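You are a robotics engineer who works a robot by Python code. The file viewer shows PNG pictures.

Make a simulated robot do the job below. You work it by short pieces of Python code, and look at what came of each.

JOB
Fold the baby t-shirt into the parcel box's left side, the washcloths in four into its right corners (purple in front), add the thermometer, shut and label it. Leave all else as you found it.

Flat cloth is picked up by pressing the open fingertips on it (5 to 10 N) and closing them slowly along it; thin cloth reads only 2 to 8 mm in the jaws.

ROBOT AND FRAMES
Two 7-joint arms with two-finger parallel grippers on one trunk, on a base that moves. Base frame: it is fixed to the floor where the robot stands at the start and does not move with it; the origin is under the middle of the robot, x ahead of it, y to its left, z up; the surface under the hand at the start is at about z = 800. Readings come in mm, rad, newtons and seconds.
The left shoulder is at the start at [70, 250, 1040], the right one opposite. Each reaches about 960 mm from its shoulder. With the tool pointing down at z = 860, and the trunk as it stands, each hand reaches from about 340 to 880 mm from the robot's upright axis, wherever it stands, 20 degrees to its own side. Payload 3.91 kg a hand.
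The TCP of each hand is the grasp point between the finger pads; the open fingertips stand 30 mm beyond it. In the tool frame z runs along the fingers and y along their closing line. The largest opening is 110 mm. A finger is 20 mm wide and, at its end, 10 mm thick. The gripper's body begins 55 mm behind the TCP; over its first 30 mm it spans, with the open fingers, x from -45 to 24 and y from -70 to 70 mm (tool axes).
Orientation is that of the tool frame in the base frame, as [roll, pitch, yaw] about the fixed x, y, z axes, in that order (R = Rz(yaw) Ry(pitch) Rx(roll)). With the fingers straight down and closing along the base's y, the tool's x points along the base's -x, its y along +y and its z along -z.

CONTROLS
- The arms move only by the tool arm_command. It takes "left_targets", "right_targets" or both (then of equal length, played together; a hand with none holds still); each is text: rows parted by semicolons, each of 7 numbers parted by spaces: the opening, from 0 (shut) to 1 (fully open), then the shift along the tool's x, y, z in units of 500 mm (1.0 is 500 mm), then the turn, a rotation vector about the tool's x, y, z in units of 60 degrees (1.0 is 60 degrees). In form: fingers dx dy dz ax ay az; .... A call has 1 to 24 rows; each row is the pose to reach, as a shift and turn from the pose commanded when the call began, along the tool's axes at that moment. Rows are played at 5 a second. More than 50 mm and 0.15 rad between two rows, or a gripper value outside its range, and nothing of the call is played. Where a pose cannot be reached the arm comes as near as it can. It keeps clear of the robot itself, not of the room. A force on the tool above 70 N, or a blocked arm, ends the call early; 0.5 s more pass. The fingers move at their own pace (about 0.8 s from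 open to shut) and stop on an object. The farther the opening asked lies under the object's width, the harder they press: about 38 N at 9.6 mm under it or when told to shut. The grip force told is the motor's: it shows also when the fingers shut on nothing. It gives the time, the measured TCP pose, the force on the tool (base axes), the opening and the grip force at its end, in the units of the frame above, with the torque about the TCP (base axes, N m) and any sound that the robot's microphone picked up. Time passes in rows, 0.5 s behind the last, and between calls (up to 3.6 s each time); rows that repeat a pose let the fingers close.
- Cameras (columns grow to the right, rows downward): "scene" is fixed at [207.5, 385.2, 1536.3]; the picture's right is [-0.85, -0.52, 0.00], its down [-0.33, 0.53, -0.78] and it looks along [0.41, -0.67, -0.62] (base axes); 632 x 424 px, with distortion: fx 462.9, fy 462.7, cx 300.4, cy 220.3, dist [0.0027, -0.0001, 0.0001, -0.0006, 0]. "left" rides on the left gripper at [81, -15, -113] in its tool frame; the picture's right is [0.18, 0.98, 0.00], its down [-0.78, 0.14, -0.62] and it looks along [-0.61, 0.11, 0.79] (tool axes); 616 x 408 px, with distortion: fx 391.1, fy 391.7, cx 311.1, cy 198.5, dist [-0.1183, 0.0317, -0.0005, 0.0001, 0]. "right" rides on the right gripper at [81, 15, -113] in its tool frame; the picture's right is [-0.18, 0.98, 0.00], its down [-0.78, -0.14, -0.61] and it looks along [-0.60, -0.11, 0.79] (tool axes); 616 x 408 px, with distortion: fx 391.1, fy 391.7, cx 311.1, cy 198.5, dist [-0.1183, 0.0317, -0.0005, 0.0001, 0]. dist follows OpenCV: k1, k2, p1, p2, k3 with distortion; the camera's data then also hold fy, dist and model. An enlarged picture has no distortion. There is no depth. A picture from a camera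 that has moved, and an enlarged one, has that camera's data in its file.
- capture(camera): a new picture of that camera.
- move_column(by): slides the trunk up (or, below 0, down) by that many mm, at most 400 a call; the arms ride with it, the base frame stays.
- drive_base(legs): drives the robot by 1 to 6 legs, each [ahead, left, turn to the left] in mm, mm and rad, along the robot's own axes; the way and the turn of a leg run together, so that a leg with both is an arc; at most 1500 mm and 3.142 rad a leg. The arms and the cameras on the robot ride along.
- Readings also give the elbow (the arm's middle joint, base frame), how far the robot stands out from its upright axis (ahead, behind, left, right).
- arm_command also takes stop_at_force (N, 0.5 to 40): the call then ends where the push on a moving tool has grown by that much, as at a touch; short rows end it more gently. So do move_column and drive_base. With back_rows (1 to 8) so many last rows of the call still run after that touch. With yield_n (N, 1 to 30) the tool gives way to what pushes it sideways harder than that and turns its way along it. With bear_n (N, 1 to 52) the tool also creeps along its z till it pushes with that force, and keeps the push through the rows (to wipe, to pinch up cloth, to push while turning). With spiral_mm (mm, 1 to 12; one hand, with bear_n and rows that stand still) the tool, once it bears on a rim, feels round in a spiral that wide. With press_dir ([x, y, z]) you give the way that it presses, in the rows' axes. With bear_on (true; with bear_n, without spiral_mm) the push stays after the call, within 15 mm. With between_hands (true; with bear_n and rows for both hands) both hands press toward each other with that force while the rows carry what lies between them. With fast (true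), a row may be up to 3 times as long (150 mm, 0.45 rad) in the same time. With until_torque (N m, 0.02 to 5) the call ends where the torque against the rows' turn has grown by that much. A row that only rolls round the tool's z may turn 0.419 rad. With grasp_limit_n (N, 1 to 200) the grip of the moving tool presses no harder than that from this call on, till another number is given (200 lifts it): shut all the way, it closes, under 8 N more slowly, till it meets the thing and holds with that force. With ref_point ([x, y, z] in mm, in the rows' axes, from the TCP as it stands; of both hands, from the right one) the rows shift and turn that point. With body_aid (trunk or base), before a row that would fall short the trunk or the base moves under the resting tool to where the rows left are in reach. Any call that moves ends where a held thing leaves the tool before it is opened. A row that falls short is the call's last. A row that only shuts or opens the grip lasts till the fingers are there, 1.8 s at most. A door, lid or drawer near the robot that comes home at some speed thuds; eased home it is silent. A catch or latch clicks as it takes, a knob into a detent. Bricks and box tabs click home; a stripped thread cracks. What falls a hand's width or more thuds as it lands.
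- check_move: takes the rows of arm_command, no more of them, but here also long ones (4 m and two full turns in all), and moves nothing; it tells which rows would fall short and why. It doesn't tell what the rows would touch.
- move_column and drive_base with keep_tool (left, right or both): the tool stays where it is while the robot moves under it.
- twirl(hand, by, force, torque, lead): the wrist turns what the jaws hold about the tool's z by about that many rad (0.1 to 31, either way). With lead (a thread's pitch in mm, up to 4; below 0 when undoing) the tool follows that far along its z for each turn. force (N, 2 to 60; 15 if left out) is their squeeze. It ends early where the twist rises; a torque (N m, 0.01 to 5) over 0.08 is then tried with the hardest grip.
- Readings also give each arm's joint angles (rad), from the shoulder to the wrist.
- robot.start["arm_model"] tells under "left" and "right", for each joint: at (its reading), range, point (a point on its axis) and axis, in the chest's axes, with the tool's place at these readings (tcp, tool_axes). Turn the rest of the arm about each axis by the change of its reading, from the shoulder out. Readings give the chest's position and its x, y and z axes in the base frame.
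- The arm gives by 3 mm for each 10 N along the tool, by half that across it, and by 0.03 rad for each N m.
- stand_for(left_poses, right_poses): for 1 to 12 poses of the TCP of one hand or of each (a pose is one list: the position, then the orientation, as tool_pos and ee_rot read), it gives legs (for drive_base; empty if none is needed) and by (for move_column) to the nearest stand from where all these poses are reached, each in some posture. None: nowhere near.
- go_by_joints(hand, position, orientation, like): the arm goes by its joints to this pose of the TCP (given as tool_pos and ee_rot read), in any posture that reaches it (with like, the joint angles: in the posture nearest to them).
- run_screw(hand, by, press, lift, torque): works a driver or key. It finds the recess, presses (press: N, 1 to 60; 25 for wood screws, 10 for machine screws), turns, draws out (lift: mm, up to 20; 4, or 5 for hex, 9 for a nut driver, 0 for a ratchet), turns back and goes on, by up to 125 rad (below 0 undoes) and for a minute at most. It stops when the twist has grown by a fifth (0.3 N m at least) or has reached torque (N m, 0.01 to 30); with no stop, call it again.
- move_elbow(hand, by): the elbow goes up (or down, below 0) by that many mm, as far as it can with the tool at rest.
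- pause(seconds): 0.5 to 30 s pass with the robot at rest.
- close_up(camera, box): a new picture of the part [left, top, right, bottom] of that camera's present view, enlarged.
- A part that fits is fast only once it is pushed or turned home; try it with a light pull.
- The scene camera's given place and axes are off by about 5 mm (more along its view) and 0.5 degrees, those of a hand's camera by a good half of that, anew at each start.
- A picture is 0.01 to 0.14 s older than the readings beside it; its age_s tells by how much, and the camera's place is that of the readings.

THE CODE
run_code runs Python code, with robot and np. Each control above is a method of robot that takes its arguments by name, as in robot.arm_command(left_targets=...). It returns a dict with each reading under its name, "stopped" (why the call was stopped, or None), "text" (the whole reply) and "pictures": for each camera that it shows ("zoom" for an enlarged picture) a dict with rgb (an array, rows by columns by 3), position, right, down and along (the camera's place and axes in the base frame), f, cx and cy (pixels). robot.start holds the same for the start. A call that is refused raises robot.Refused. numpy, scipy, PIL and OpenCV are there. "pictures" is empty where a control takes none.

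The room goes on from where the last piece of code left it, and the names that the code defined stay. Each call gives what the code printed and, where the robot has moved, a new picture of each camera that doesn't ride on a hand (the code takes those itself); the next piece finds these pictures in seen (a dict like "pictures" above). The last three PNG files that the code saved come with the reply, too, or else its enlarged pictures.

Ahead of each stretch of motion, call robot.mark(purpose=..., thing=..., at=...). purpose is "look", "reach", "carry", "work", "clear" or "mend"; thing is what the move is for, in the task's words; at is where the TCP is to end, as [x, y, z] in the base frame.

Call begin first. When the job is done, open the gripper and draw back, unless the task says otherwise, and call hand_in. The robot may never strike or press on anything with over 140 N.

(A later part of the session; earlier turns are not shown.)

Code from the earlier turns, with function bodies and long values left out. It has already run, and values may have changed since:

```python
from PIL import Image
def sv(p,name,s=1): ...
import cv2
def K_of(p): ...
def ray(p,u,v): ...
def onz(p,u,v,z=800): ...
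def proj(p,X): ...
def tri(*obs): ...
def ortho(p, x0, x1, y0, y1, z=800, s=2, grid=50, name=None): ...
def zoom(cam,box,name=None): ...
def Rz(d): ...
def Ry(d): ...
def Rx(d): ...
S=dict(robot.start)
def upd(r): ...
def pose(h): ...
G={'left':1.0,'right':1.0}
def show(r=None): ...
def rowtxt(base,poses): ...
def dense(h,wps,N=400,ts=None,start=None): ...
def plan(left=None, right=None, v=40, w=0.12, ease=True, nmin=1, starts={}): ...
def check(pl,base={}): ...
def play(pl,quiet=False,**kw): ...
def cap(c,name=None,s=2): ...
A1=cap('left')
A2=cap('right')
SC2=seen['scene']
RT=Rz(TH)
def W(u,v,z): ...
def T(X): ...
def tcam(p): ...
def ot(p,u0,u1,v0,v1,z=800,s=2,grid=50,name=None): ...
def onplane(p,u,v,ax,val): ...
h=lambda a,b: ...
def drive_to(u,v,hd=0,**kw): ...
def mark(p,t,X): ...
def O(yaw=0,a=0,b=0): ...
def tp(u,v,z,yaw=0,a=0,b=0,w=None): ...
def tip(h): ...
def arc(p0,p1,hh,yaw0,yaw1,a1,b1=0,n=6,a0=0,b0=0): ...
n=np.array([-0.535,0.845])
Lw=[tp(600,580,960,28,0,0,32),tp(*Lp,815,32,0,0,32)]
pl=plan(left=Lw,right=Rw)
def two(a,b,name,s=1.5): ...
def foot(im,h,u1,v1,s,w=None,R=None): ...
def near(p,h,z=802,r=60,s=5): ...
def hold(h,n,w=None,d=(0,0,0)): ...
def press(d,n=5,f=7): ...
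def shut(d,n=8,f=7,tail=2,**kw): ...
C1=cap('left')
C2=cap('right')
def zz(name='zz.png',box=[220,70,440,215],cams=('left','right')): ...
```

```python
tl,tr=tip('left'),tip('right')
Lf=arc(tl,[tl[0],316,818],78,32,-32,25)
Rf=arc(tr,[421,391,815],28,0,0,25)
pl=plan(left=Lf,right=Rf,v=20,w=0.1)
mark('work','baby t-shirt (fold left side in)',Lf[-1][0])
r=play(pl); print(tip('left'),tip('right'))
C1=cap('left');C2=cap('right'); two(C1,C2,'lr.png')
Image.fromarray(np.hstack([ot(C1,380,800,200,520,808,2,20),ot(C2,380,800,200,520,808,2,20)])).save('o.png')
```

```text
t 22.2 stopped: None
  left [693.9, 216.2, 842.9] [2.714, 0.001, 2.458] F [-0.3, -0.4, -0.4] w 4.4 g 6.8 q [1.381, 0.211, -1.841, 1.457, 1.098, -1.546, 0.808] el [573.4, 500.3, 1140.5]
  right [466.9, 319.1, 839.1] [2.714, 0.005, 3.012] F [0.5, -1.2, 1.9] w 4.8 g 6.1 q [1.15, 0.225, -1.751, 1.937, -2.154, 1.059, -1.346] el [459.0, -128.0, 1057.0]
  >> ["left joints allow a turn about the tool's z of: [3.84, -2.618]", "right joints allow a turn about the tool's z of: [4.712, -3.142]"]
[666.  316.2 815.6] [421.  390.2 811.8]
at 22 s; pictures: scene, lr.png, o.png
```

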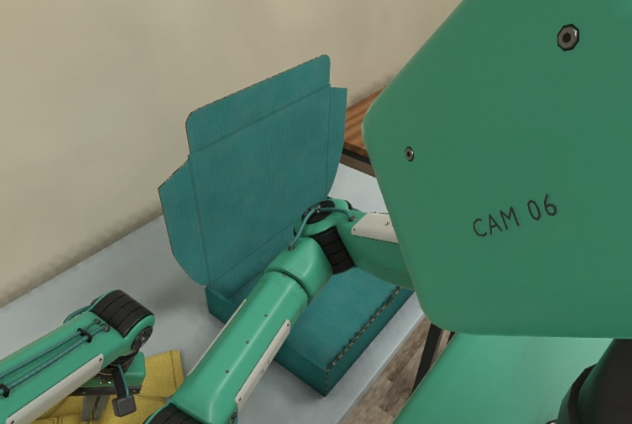

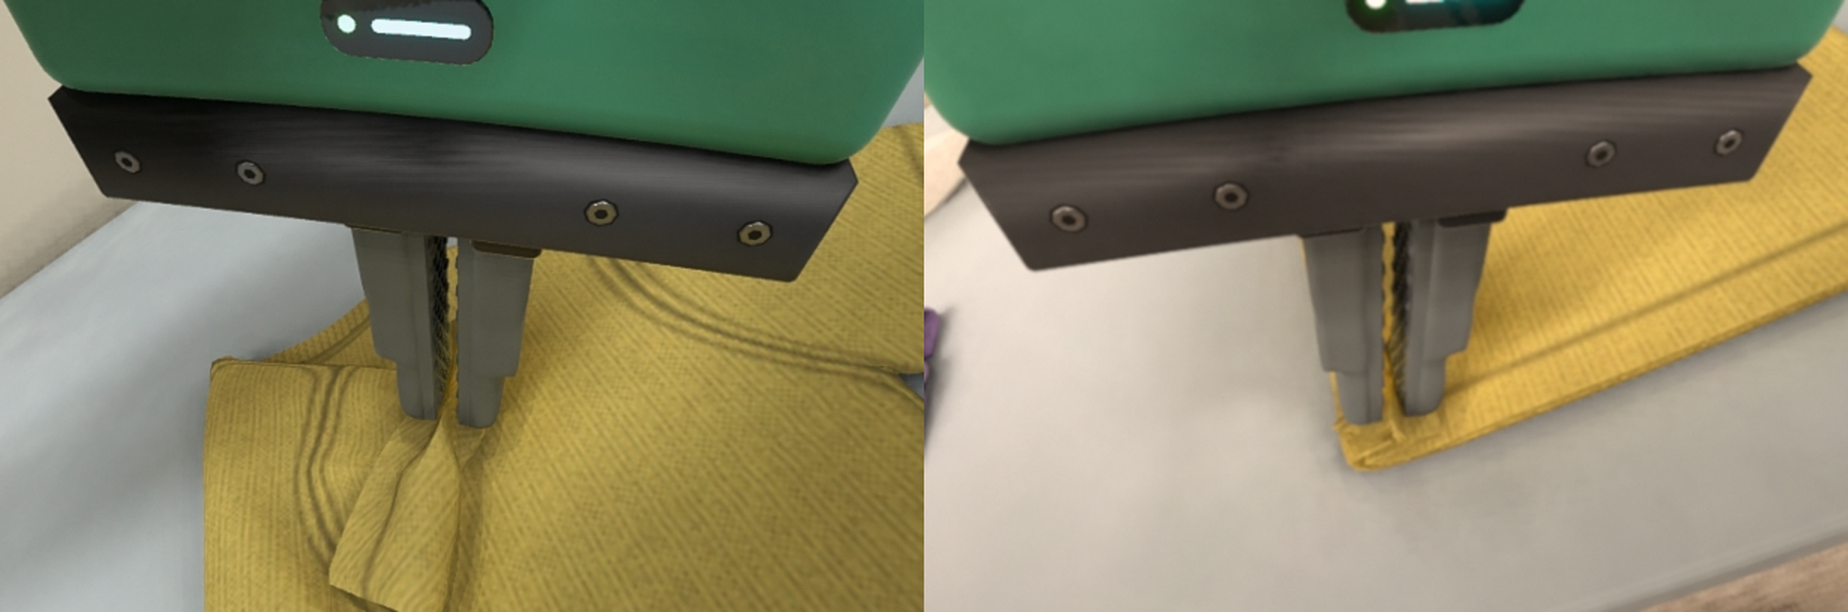

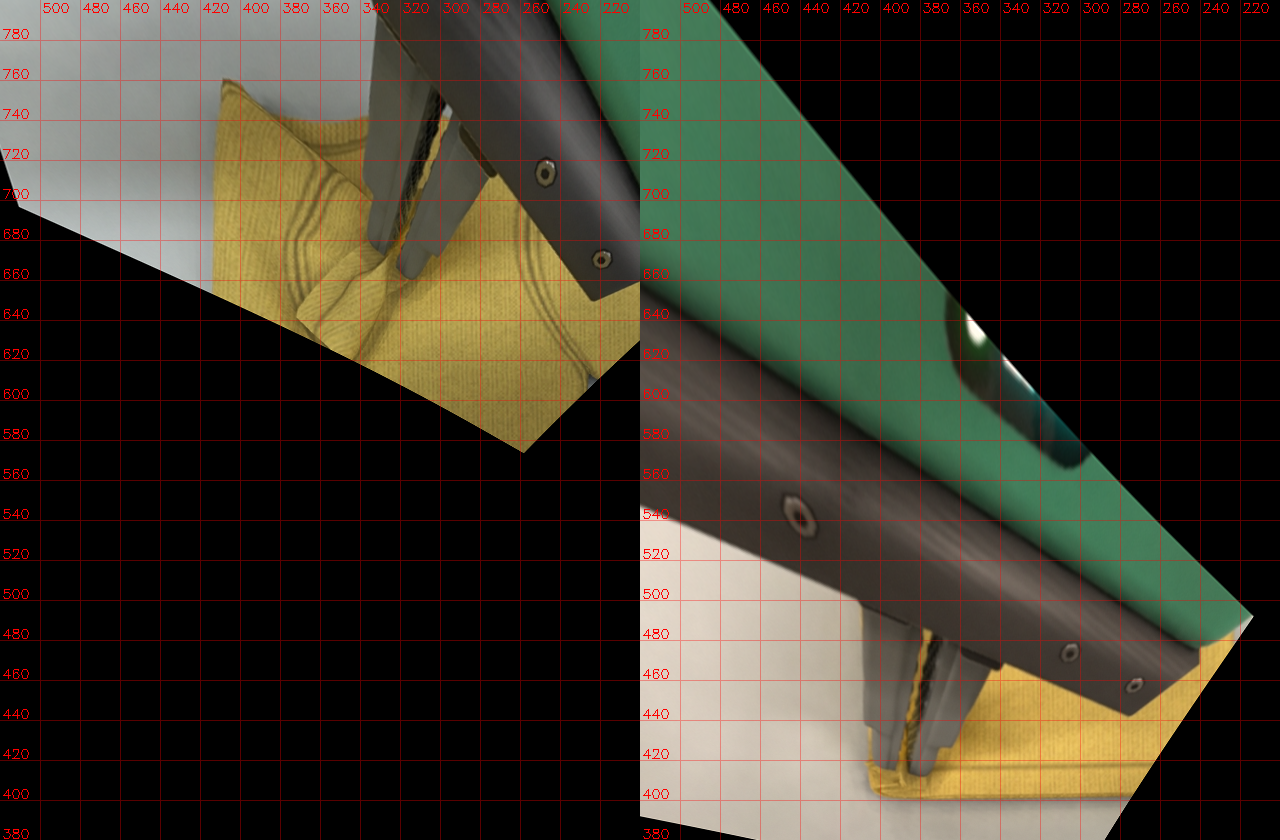

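```python
tl,tr=tip('left'),tip('right'); m=np.array([-0.535,-0.845])
Lr=[tp(*(tl[:2]+m*4),815,-32,23,0,20),tp(*(tl[:2]+m*20),810,-32,10,0,22),tp(*(tl[:2]+m*48),808,-32,0,0,22),tp(*(tl[:2]+m*66),824,-32,0,0,26)]
Rr=[tp(421,387,813,0,25,0,20),tp(421,374,815,0,23,0,24),tp(421,356,822,0,18,0,26),tp(421,338,840,0,12,0,28)]
pl=plan(left=Lr,right=Rr,v=11,w=0.08,ease=False)
st={h:pl[h][-1] for h in pl}
p2=plan(left=[tp(625,225,905,-25,0,0,32)],right=[tp(421,280,905,0,0,0,32)],starts=st,v=30,ease=False)
for h in pl: pl[h]=[(*pose(h),14/110)]+pl[h]+p2[h]
check(pl)
mark('clear','baby t-shirt',pl['left'][-1][0])
r=play(pl); print(tip('left'),tip('right'))
C1=cap('left');C2=cap('right'); two(C1,C2,'lr.png')
Image.fromarray(np.hstack([ot(C1,380,800,100,480,804,2,20),ot(C2,380,800,100,480,804,2,20)])).save('o.png')
```

```text
12 rows; check: every row is in reach
t 26.4 stopped: None
  left [649.1, 139.9, 933.0] [3.137, -0.001, 2.562] F [-0.9, 0.1, -0.8] w 31.7 g 0.1 q [1.408, 0.223, -1.602, 1.517, 1.41, -1.497, 0.86] el [575.9, 503.6, 1158.1]
  right [455.9, 221.2, 935.6] [3.133, -0.006, 3.008] F [-0.5, 0.1, -0.1] w 31.8 g 0.0 q [1.422, 0.271, -1.709, 2.098, -1.785, 1.484, -1.3] el [483.5, -148.1, 1159.6]
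  >> ["left joints allow a turn about the tool's z of: [3.84, -2.094]", "right joints allow a turn about the tool's z of: [4.538, -1.745]"]
[625.1 224.2 903. ] [422.7 279.5 905.6]
at 26 s; pictures: scene, lr.png, o.png
```

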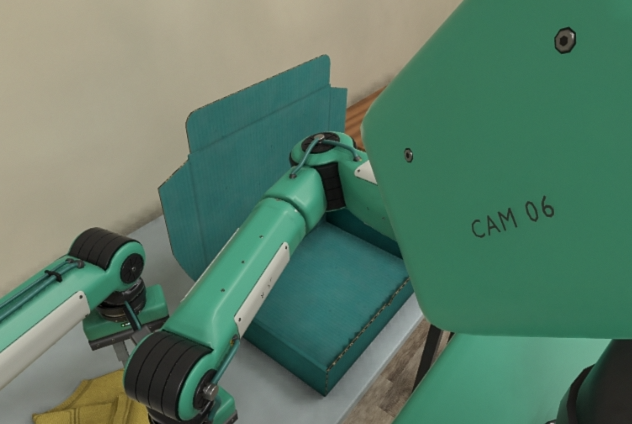

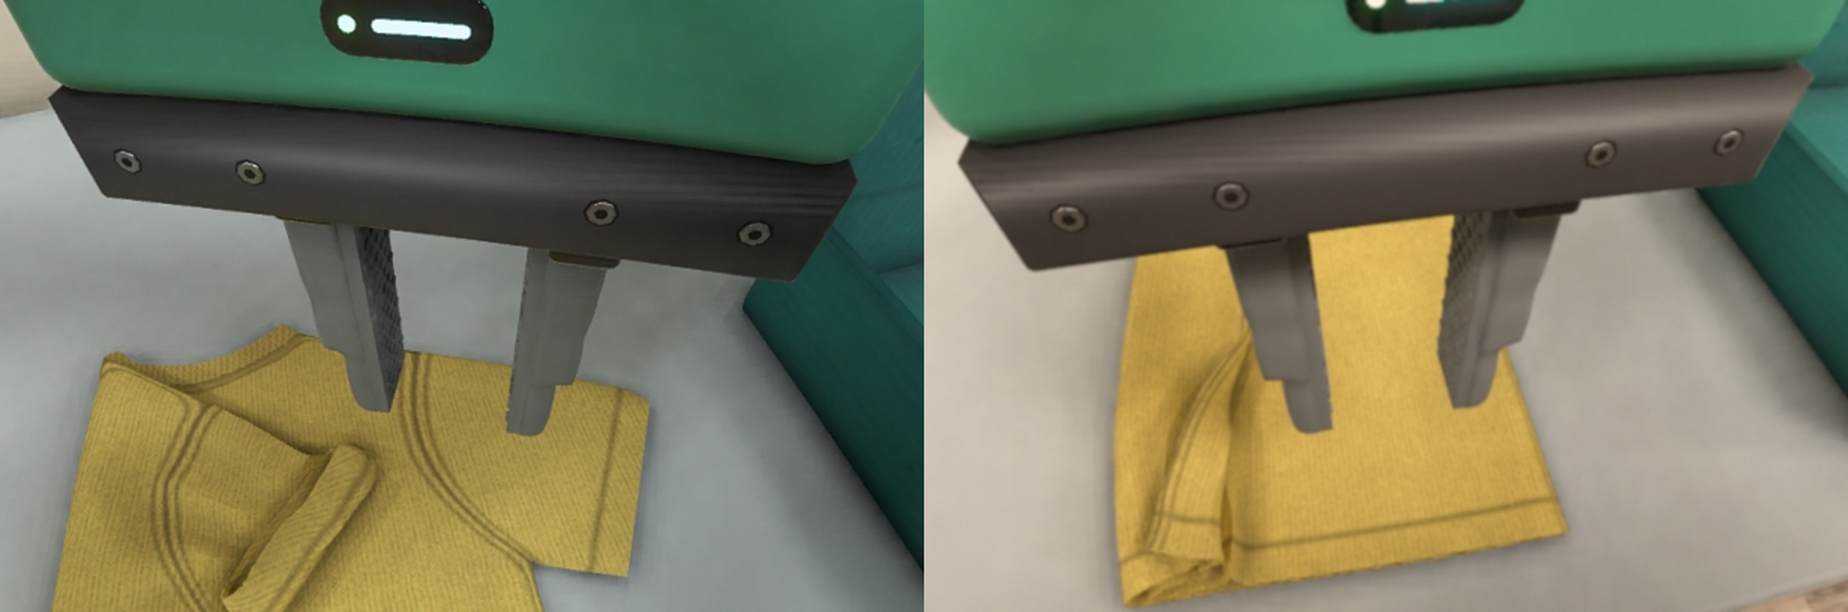

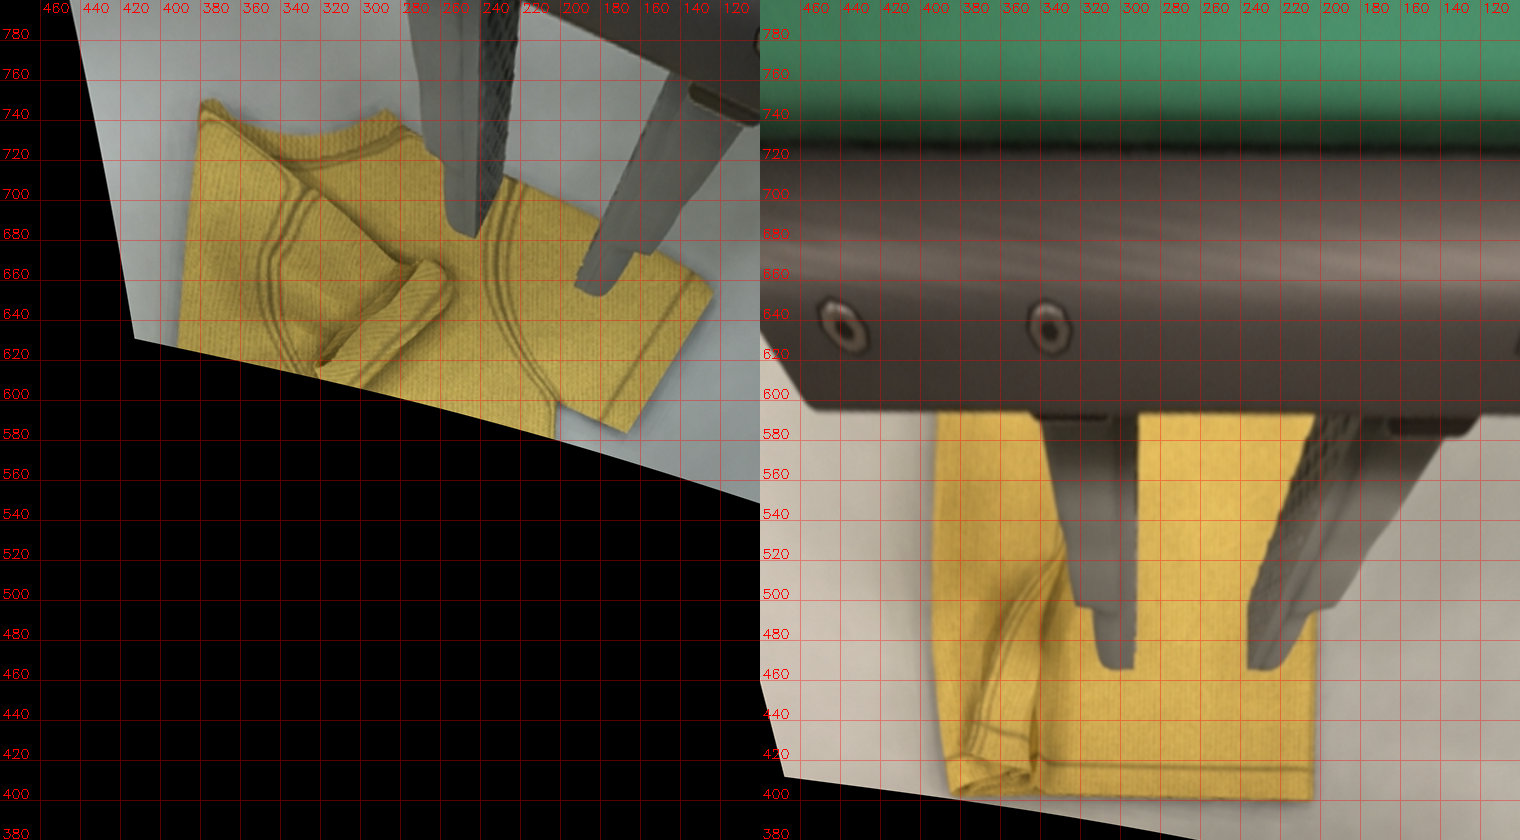

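```python
hp=lambda a,b:((a+.5)/2-.5,(b+.5)/2-.5)
X,e=tri((SC2,*hp(345,505)),(A1,*hp(487,417))); print(T(X),e)
X,e=tri((SC2,*hp(416,570)),(A1,*hp(434,285)),(A2,*hp(1172,353))); print('hinge L',T(X),e)
X,e=tri((SC2,*hp(655,392)),(A2,*hp(594,379))); print('hinge R',T(X),e)
m=np.array([-0.537,-0.843]); cd=np.array([0.843,-0.537])
cu=np.array([584,167.])+cd*50
Lp=cu-m*19; print(Lp)
Lw=[tp(*Lp,812,-32.5,0,-5,26)]; Rw=[tp(414,204+19,812,0,0,0,26)]
pl=plan(left=Lw,right=Rw,v=30); check(pl)
Lf=arc([*(Lp-m*11),803],[643,362,822],78,-32,32,-25,b0=-5)
Rf=arc([414,234,803],[414,284,817],28,0,0,-25)
check(plan(left=Lw+Lf,right=Rw+Rf))
```

```text
[ 688.6   93.6 1001.3] [2.5, 2.5]
hinge L [694.2  36.6 872.1] [3.5, 4.4, 2.0]
hinge R [ 691.8 -354.9  874.7] [3.9, 3.9]
[636.4 156.2]
5 rows; check: every row is in reach
15 rows; check: every row is in reach
at 26 s; pictures: scene
```

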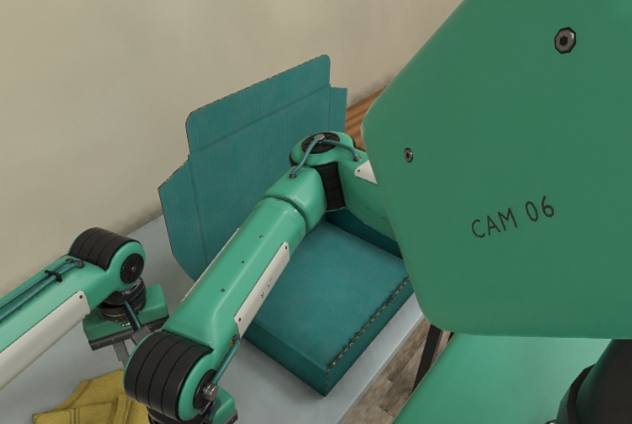

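```python
mark('reach','baby t-shirt (right cuff and hem corner)',Lw[-1][0])
r=play(pl); print(tip('left'),tip('right'))
C1=cap('left');C2=cap('right'); two(C1,C2,'lr.png')
Image.fromarray(np.hstack([near(C1,'left'),near(C2,'right')])).save('n.png')
```

```text
t 28.2 stopped: None
  left [650.9, 74.3, 842.9] [3.14, 0.089, 2.453] F [-0.1, 0.1, -0.3] w 25.9 g 0.1 q [1.297, 0.065, -1.681, 1.321, 1.265, -1.318, 0.754] el [564.0, 440.9, 1105.1]
  right [439.8, 166.4, 840.8] [-3.137, 0.003, 3.008] F [1.1, -0.2, 0.3] w 26.3 g 0.0 q [1.299, 0.398, -1.868, 2.119, -2.007, 1.379, -1.34] el [451.8, -191.7, 1109.9]
  >> ["left joints allow a turn about the tool's z of: [3.665, -2.793]", "right joints allow a turn about the tool's z of: [4.712, -1.745]"]
[637.8 157.9 813. ] [414.2 222.7 810.8]
at 28 s; pictures: scene, lr.png, n.png
```

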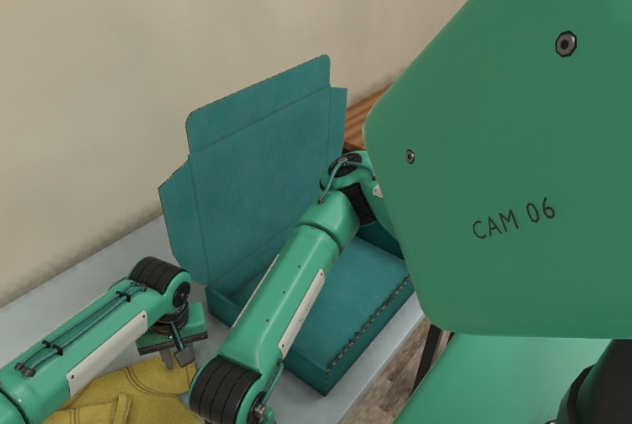

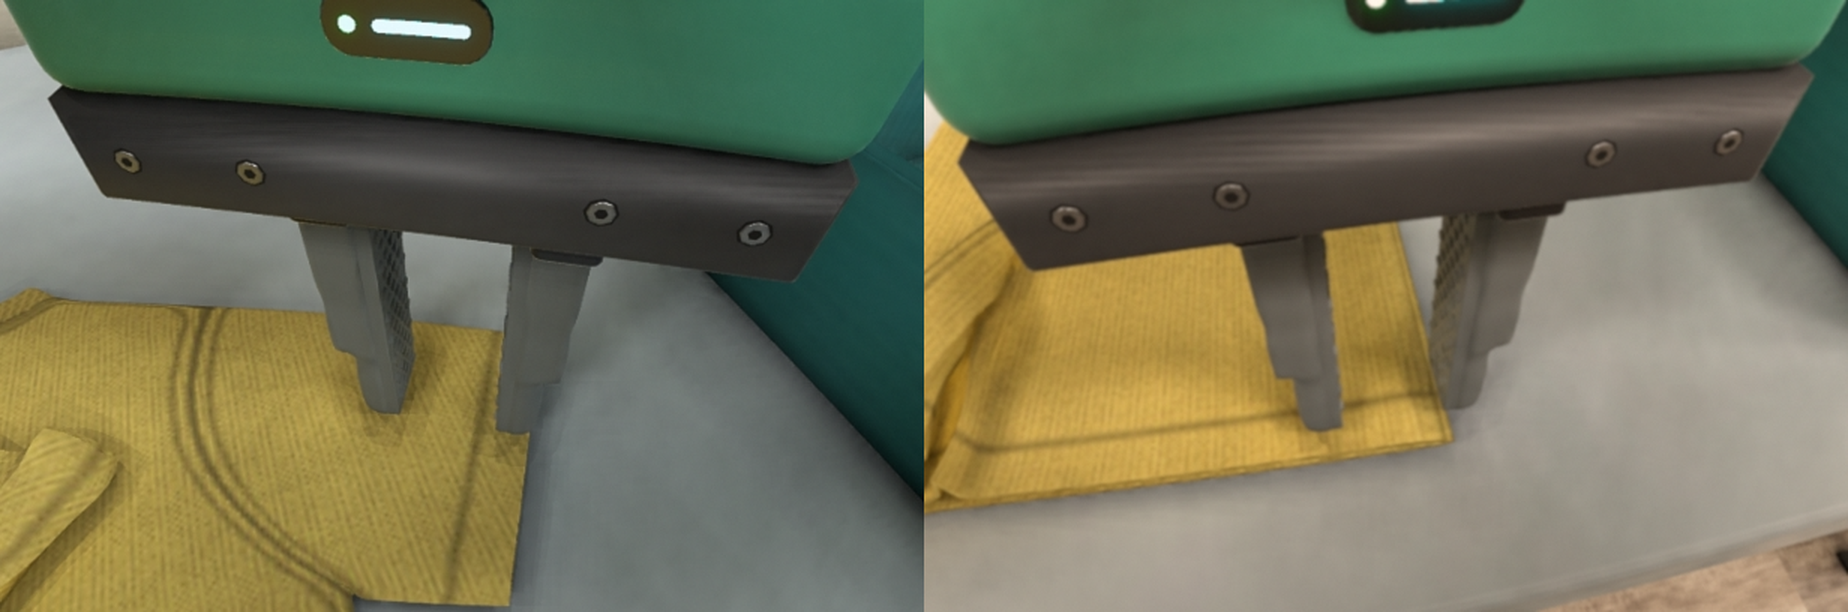

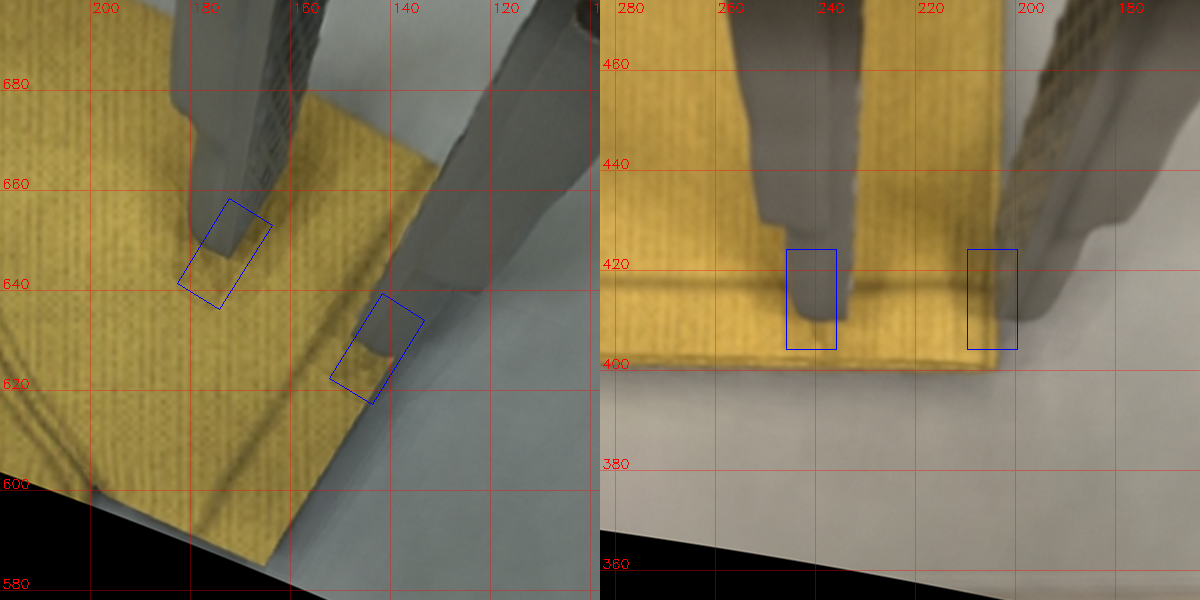

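```python
r=press({'left':[-1.5,-2.5,-8],'right':[0,0,-6]},n=4)
r=shut({'left':-m*11,'right':[0,11]},n=7)
C1=cap('left');C2=cap('right'); two(C1,C2,'lr.png'); zz()
```

```text
t 29.8 stopped: None
  left [650.1, 70.7, 832.6] [3.14, 0.089, 2.449] F [-0.4, 1.6, 8.9] w 25.8 g 0.0 q [1.279, 0.054, -1.686, 1.299, 1.255, -1.306, 0.745] el [563.3, 435.9, 1102.4]
  right [439.4, 166.2, 832.3] [-3.138, 0.001, 3.007] F [0.3, -0.2, 5.6] w 26.0 g 0.1 q [1.286, 0.398, -1.876, 2.107, -2.023, 1.368, -1.346] el [450.1, -191.6, 1104.6]
  >> ["left joints allow a turn about the tool's z of: [3.665, -2.793]", "right joints allow a turn about the tool's z of: [4.887, -1.745]"]
[array([637.4, 154.2, 802.7]), array([413.7, 222.5, 802.3])]
t 31.8 stopped: None
  left [655.5, 77.7, 832.8] [-3.136, 0.088, 2.45] F [-0.8, -0.4, 6.2] w 3.9 g 24.9 q [1.278, 0.072, -1.679, 1.299, 1.26, -1.302, 0.724] el [560.2, 441.2, 1100.8]
  right [441.2, 175.5, 831.4] [3.14, 0.001, 3.009] F [0.4, -1.3, 8.3] w 3.4 g 17.3 q [1.281, 0.372, -1.869, 2.091, -2.019, 1.37, -1.339] el [458.2, -185.5, 1105.9]
  >> ["left joints allow a turn about the tool's z of: [3.665, -2.793]", "right joints allow a turn about the tool's z of: [4.887, -1.745]"]
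[array([641.7, 161.7, 802.9]), array([414.3, 232.1, 801.4])]
at 32 s; pictures: scene, lr.png, zz.png
```

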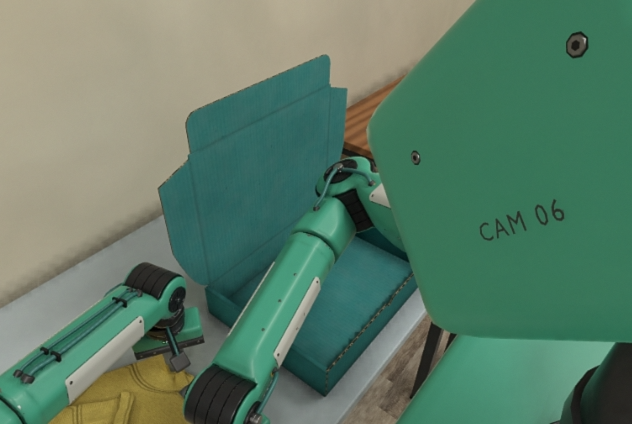

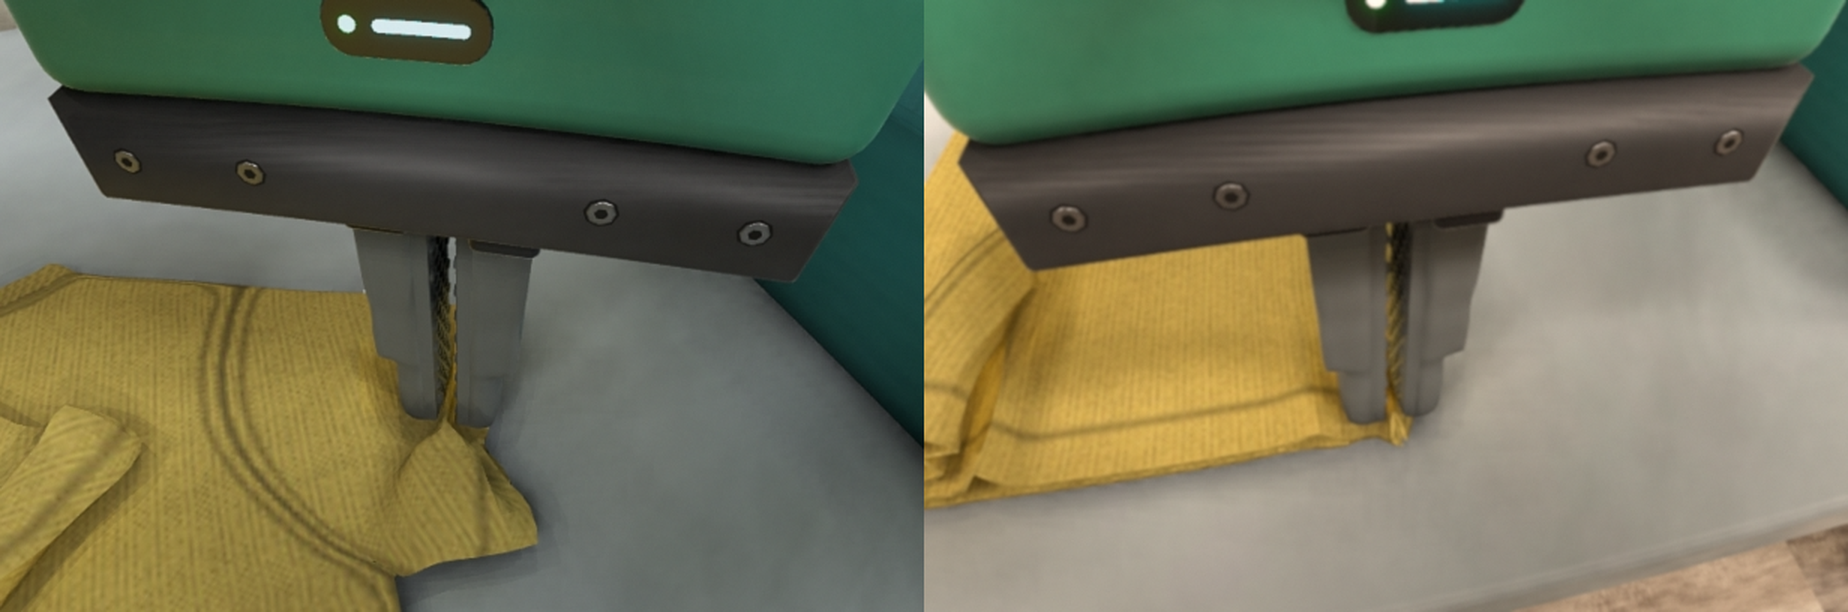

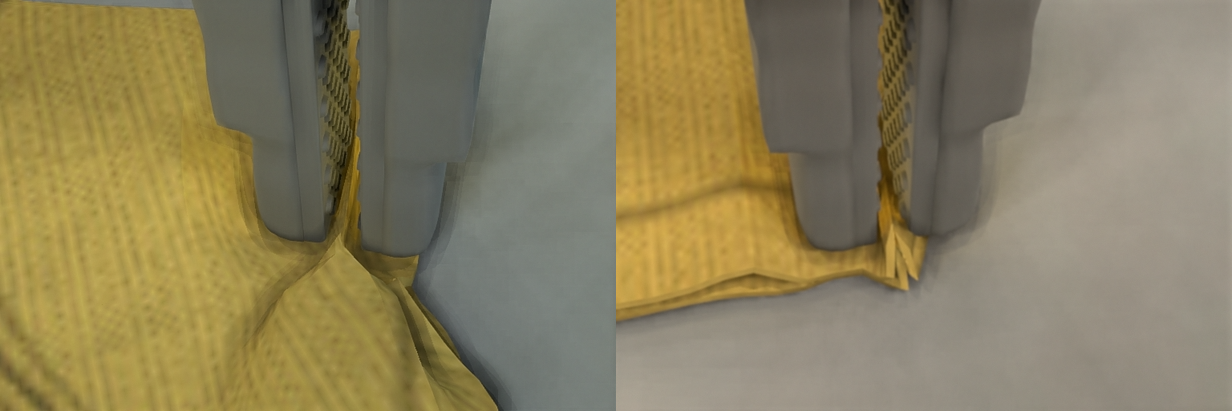

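```python
tl,tr=tip('left'),tip('right')
Lf=arc(tl,[tl[0]+2,354,822],76,-32,25,-33,b0=-5)
Rf=arc(tr,[414,282,817],26,0,0,-33)
pl=plan(left=Lf,right=Rf,v=20,w=0.1); check(pl)
mark('work','baby t-shirt (fold right side in)',Lf[-1][0])
r=play(pl); print(tip('left'),tip('right'))
C1=cap('left');C2=cap('right'); two(C1,C2,'lr.png')
Image.fromarray(np.hstack([ot(C1,380,800,180,480,808,2,20),ot(C2,380,800,180,480,808,2,20)])).save('o.png')
```

```text
16 rows; check: every row is in reach
t 36.1 stopped: None
  left [681.3, 284.1, 845.3] [-2.566, 0.006, -2.835] F [0.1, -0.5, 0.2] w 4.0 g 24.3 q [1.025, 0.75, -1.408, 1.763, 1.213, -0.864, 1.419] el [476.4, 704.8, 1063.9]
  right [447.4, 243.8, 840.0] [-2.557, 0.002, 3.012] F [-0.1, 0.8, -0.1] w 3.0 g 15.9 q [1.372, -0.117, -1.988, 1.693, -1.658, 1.772, -1.262] el [505.0, 2.6, 1137.8]
  >> ["left joints allow a turn about the tool's z of: [4.538, -1.745]", "right joints allow a turn about the tool's z of: [4.189, -1.571]"]
[645.1 356.5 820.1] [411.5 284.  815. ]
at 36 s; pictures: scene, lr.png, o.png
```

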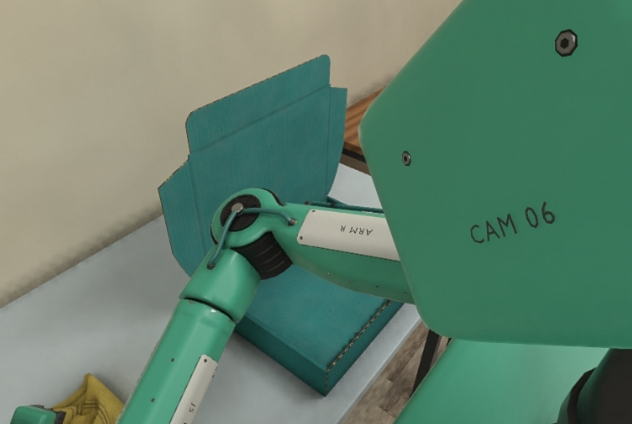

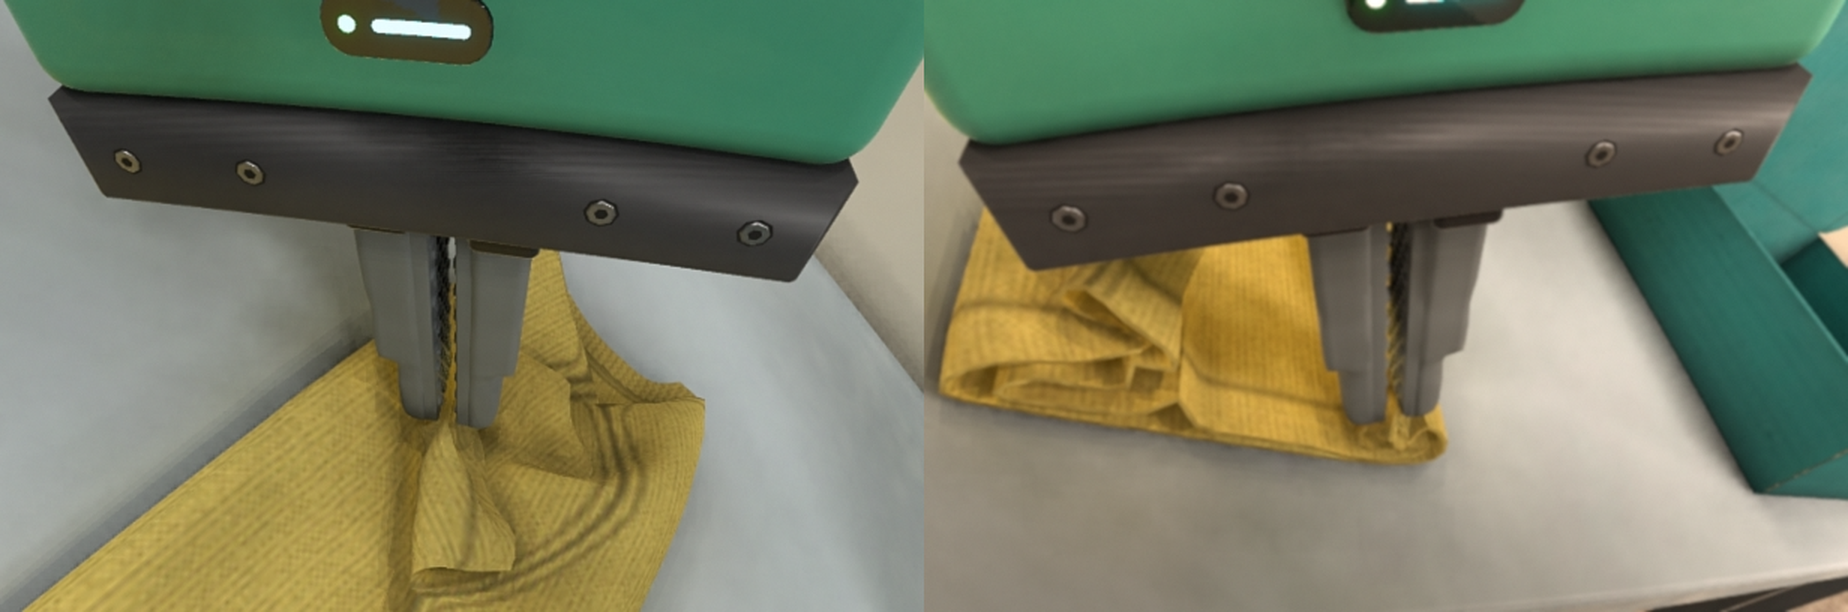

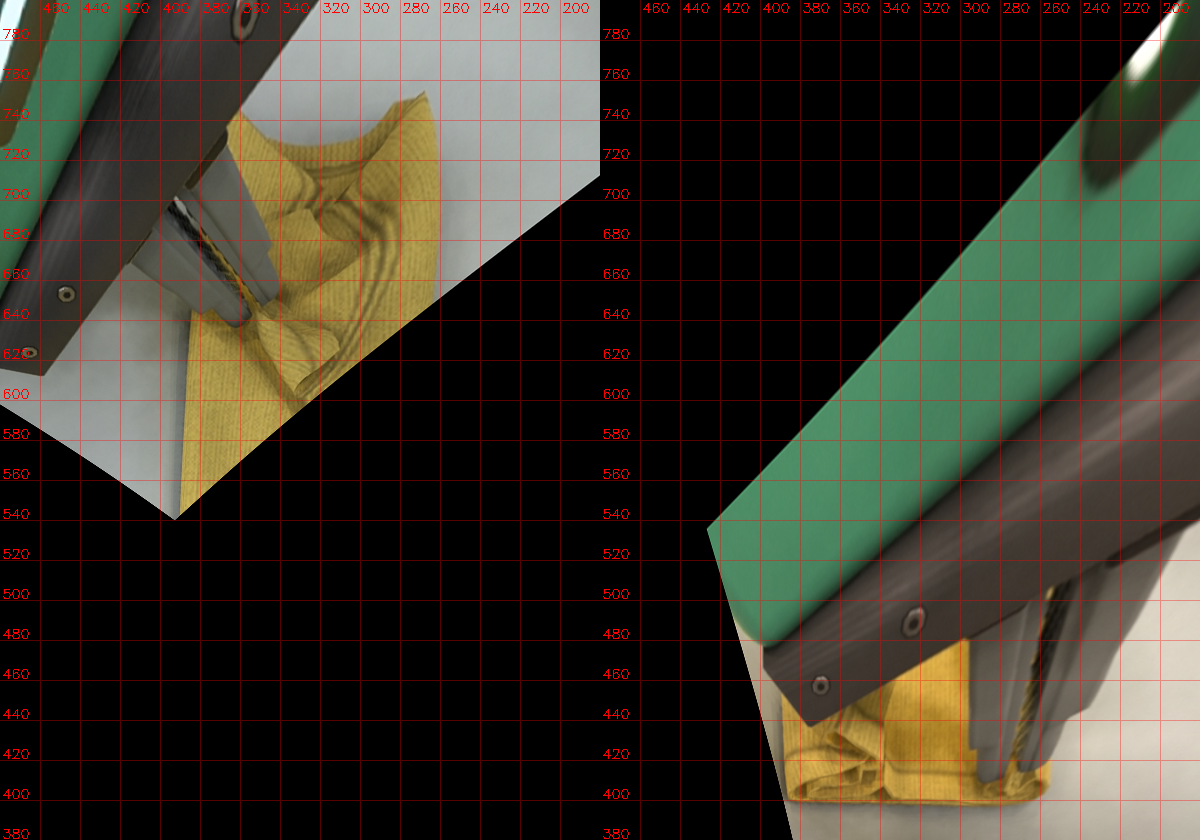

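```python
def back(h,d,w,side=(0,0,0)):
    p,R=pose(h); return (p-R[:,2]*d+RT@np.array(side,float),R,w/110)
Lw=[back('left',0,14),back('left',14,20,(0,3,0)),back('left',45,26,(0,3,0)),tp(530,400,900,-45,-8,-8,36),tp(424,366,838,-90,0,-14,36)]
Rw=[back('right',0,14),back('right',14,20,(0,3,0)),back('right',40,26,(0,0,0)),tp(420,275,880,45,-8,-8,36),tp(424,279,838,88,0,-14,36)]
pl=plan(left=Lw,right=Rw,v=30,w=0.135,ease=False)
check(pl)
def arc2(p0,p1,hh,yaw,a1,b,n=6): return arc(p0,p1,hh,yaw,yaw,a1,b,n,0,b)
Lf=arc2([440,366,805],[706,362,835],120,-90,-10,-14); Rf=arc2([440,279,805],[706,277,835],120,88,10,-14)
check(plan(left=Lw+Lf,right=Rw+Rf,v=45,w=0.3))
```

```text
17 rows; check: every row is in reach
18 rows; check: right hand would fall short: row 11, 12, 13, 14, 15, 16, 17, 18 (row 11: joint 7 at its end (1 is at the shoulder); short by 9.0 mm and 0.0 rad; another posture of the arm reaches the last pose; with body_aid the robot looks for a place from which the rows are in reach)
at 36 s; pictures: scene
```

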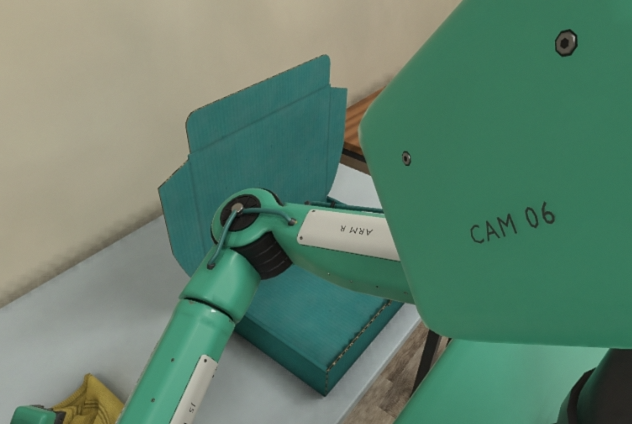

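```python
for yr,aa in((80,0),(76,0),(72,0),(76,8),(70,8)):
    yl=yr-180
    Lw=[back('left',0,14),back('left',14,20,(0,3,0)),back('left',45,26,(0,3,0)),tp(530,400,900,-50,-8,-8,36),tp(424,366,838,yl,0,-14,36)]
    Rw=[back('right',0,14),back('right',14,20,(0,3,0)),back('right',40,26,(0,0,0)),tp(420,275,880,40,-8,-8,36),tp(424,279,838,yr,0,-14,36)]
    Lf=arc2([440,366,805],[706,362,835],120,yl,-aa,-14); Rf=arc2([440,279,805],[706,277,835],120,yr,aa,-14)
    print(yr,aa); check(plan(left=Lw+Lf,right=Rw+Rf,v=45,w=0.3))
```

```text
80 0
19 rows; check: right hand would fall short: row 14, 15, 16, 17, 18, 19 (row 14: joint 7 at its end (1 is at the shoulder); short by 34.0 mm and 0.0 rad; another posture of the arm reaches the last pose; with body_aid the robot looks for a place from which the rows are in reach)
76 0
19 rows; check: right hand would fall short: row 14, 15, 16, 17, 18, 19 (row 14: joint 7 at its end (1 is at the shoulder); short by 4.0 mm and 0.0 rad; another posture of the arm reaches the last pose; with body_aid the robot looks for a place from which the rows are in reach)
72 0
19 rows; check: right hand would fall short: row 15, 16, 17, 18, 19 (row 15: joint 7 at its end (1 is at the shoulder); short by 17.0 mm and 0.0 rad; another posture of the arm reaches the last pose; with body_aid the robot looks for a place from which the rows are in reach)
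76 8
19 rows; check: right hand would fall short: row 14, 15, 16, 17, 18, 19 (row 14: joint 7 at its end (1 is at the shoulder); short by 22.0 mm and 0.017 rad; another posture of the arm reaches the last pose; with body_aid the robot looks for a place from which the rows are in reach)
70 8
19 rows; check: right hand would fall short: row 15, 16, 17, 18, 19 (row 15: joint 7 at its end (1 is at the shoulder); short by 22.0 mm and 0.017 rad; another posture of the arm reaches the last pose; with body_aid the robot looks for a place from which the rows are in reach)
at 36 s; pictures: scene
```

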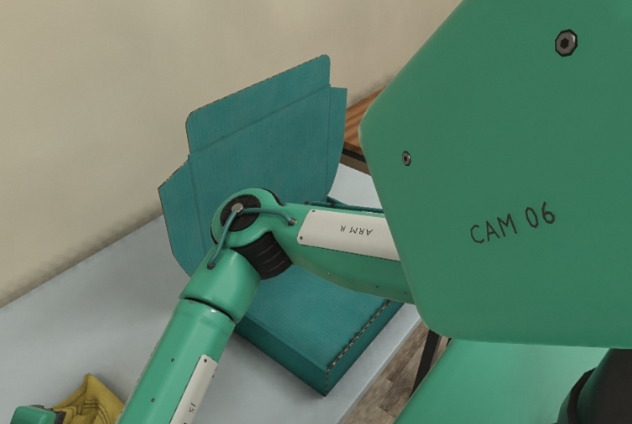

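```python
for bl,br in((-16,18),(-12,16),(-18,22)):
    Lw=[back('left',0,14),back('left',14,20,(0,3,0)),back('left',45,26,(0,3,0)),tp(530,420,900,-45,-8,bl/2,36),tp(424,366,838,-90,0,bl,36)]
    Rw=[back('right',0,14),back('right',14,20,(0,3,0)),back('right',40,26,(0,0,0)),tp(420,260,880,-45,-8,br/2,36),tp(424,279,838,-90,0,br,36)]
    Lf=arc2([440,366,805],[706,362,835],120,-90,-8,bl); Rf=arc2([440,279,805],[706,277,835],120,-90,-8,br)
    print(bl,br); check(plan(left=Lw+Lf,right=Rw+Rf,v=45,w=0.3))
```

```text
-16 18
18 rows; check: every row is in reach
-12 16
19 rows; check: every row is in reach
-18 22
18 rows; check: every row is in reach
at 36 s; pictures: scene
```

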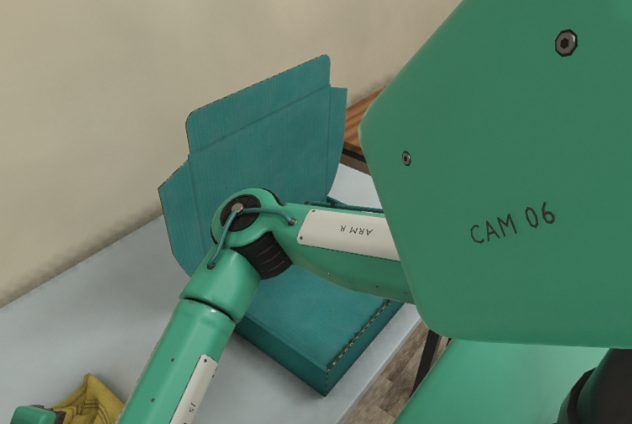

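```python
bl,br=-16,20
Lw=[back('left',0,14),back('left',14,20,(0,3,0)),back('left',45,26,(0,3,0)),tp(520,420,915,-45,-6,bl/2,36)]
Rw=[back('right',0,14),back('right',14,20,(0,3,0)),back('right',40,26,(0,0,0)),tp(415,255,890,-45,-6,br/2,36)]
pl=plan(left=Lw[1:],right=Rw[1:],v=30,w=0.135,ease=True,starts={'left':Lw[0],'right':Rw[0]})
pl['left']=[Lw[0]]*2+pl['left']; pl['right']=[Rw[0]]*2+pl['right']
mark('clear','baby t-shirt',Lw[-1][0])
r=play(pl); print(tip('left'),tip('right'))
C1=cap('left');C2=cap('right'); two(C1,C2,'lr.png')
Image.fromarray(np.hstack([ot(C1,380,800,180,480,808,2,20),ot(C2,380,800,180,480,808,2,20)])).save('o.png')
```

```text
t 40.4 stopped: None
  left [569.9, 353.0, 944.5] [-3.033, 0.139, 2.238] F [0.2, 0.4, 0.0] w 35.6 g 0.0 q [1.299, 0.885, -1.503, 2.136, 1.379, -1.367, 0.469] el [479.7, 746.8, 1148.8]
  right [453.7, 196.3, 919.1] [-3.037, -0.174, 2.209] F [0.0, 0.3, 0.6] w 35.9 g 0.0 q [1.419, 0.375, -1.74, 2.059, -1.614, 1.365, -0.674] el [468.5, -184.6, 1159.0]
  >> ["left joints allow a turn about the tool's z of: [3.491, -2.618]", "right joints allow a turn about the tool's z of: [3.665, -2.269]"]
[519.2 419.7 915. ] [418.1 255.8 889.7]
at 40 s; pictures: scene, lr.png, o.png
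```

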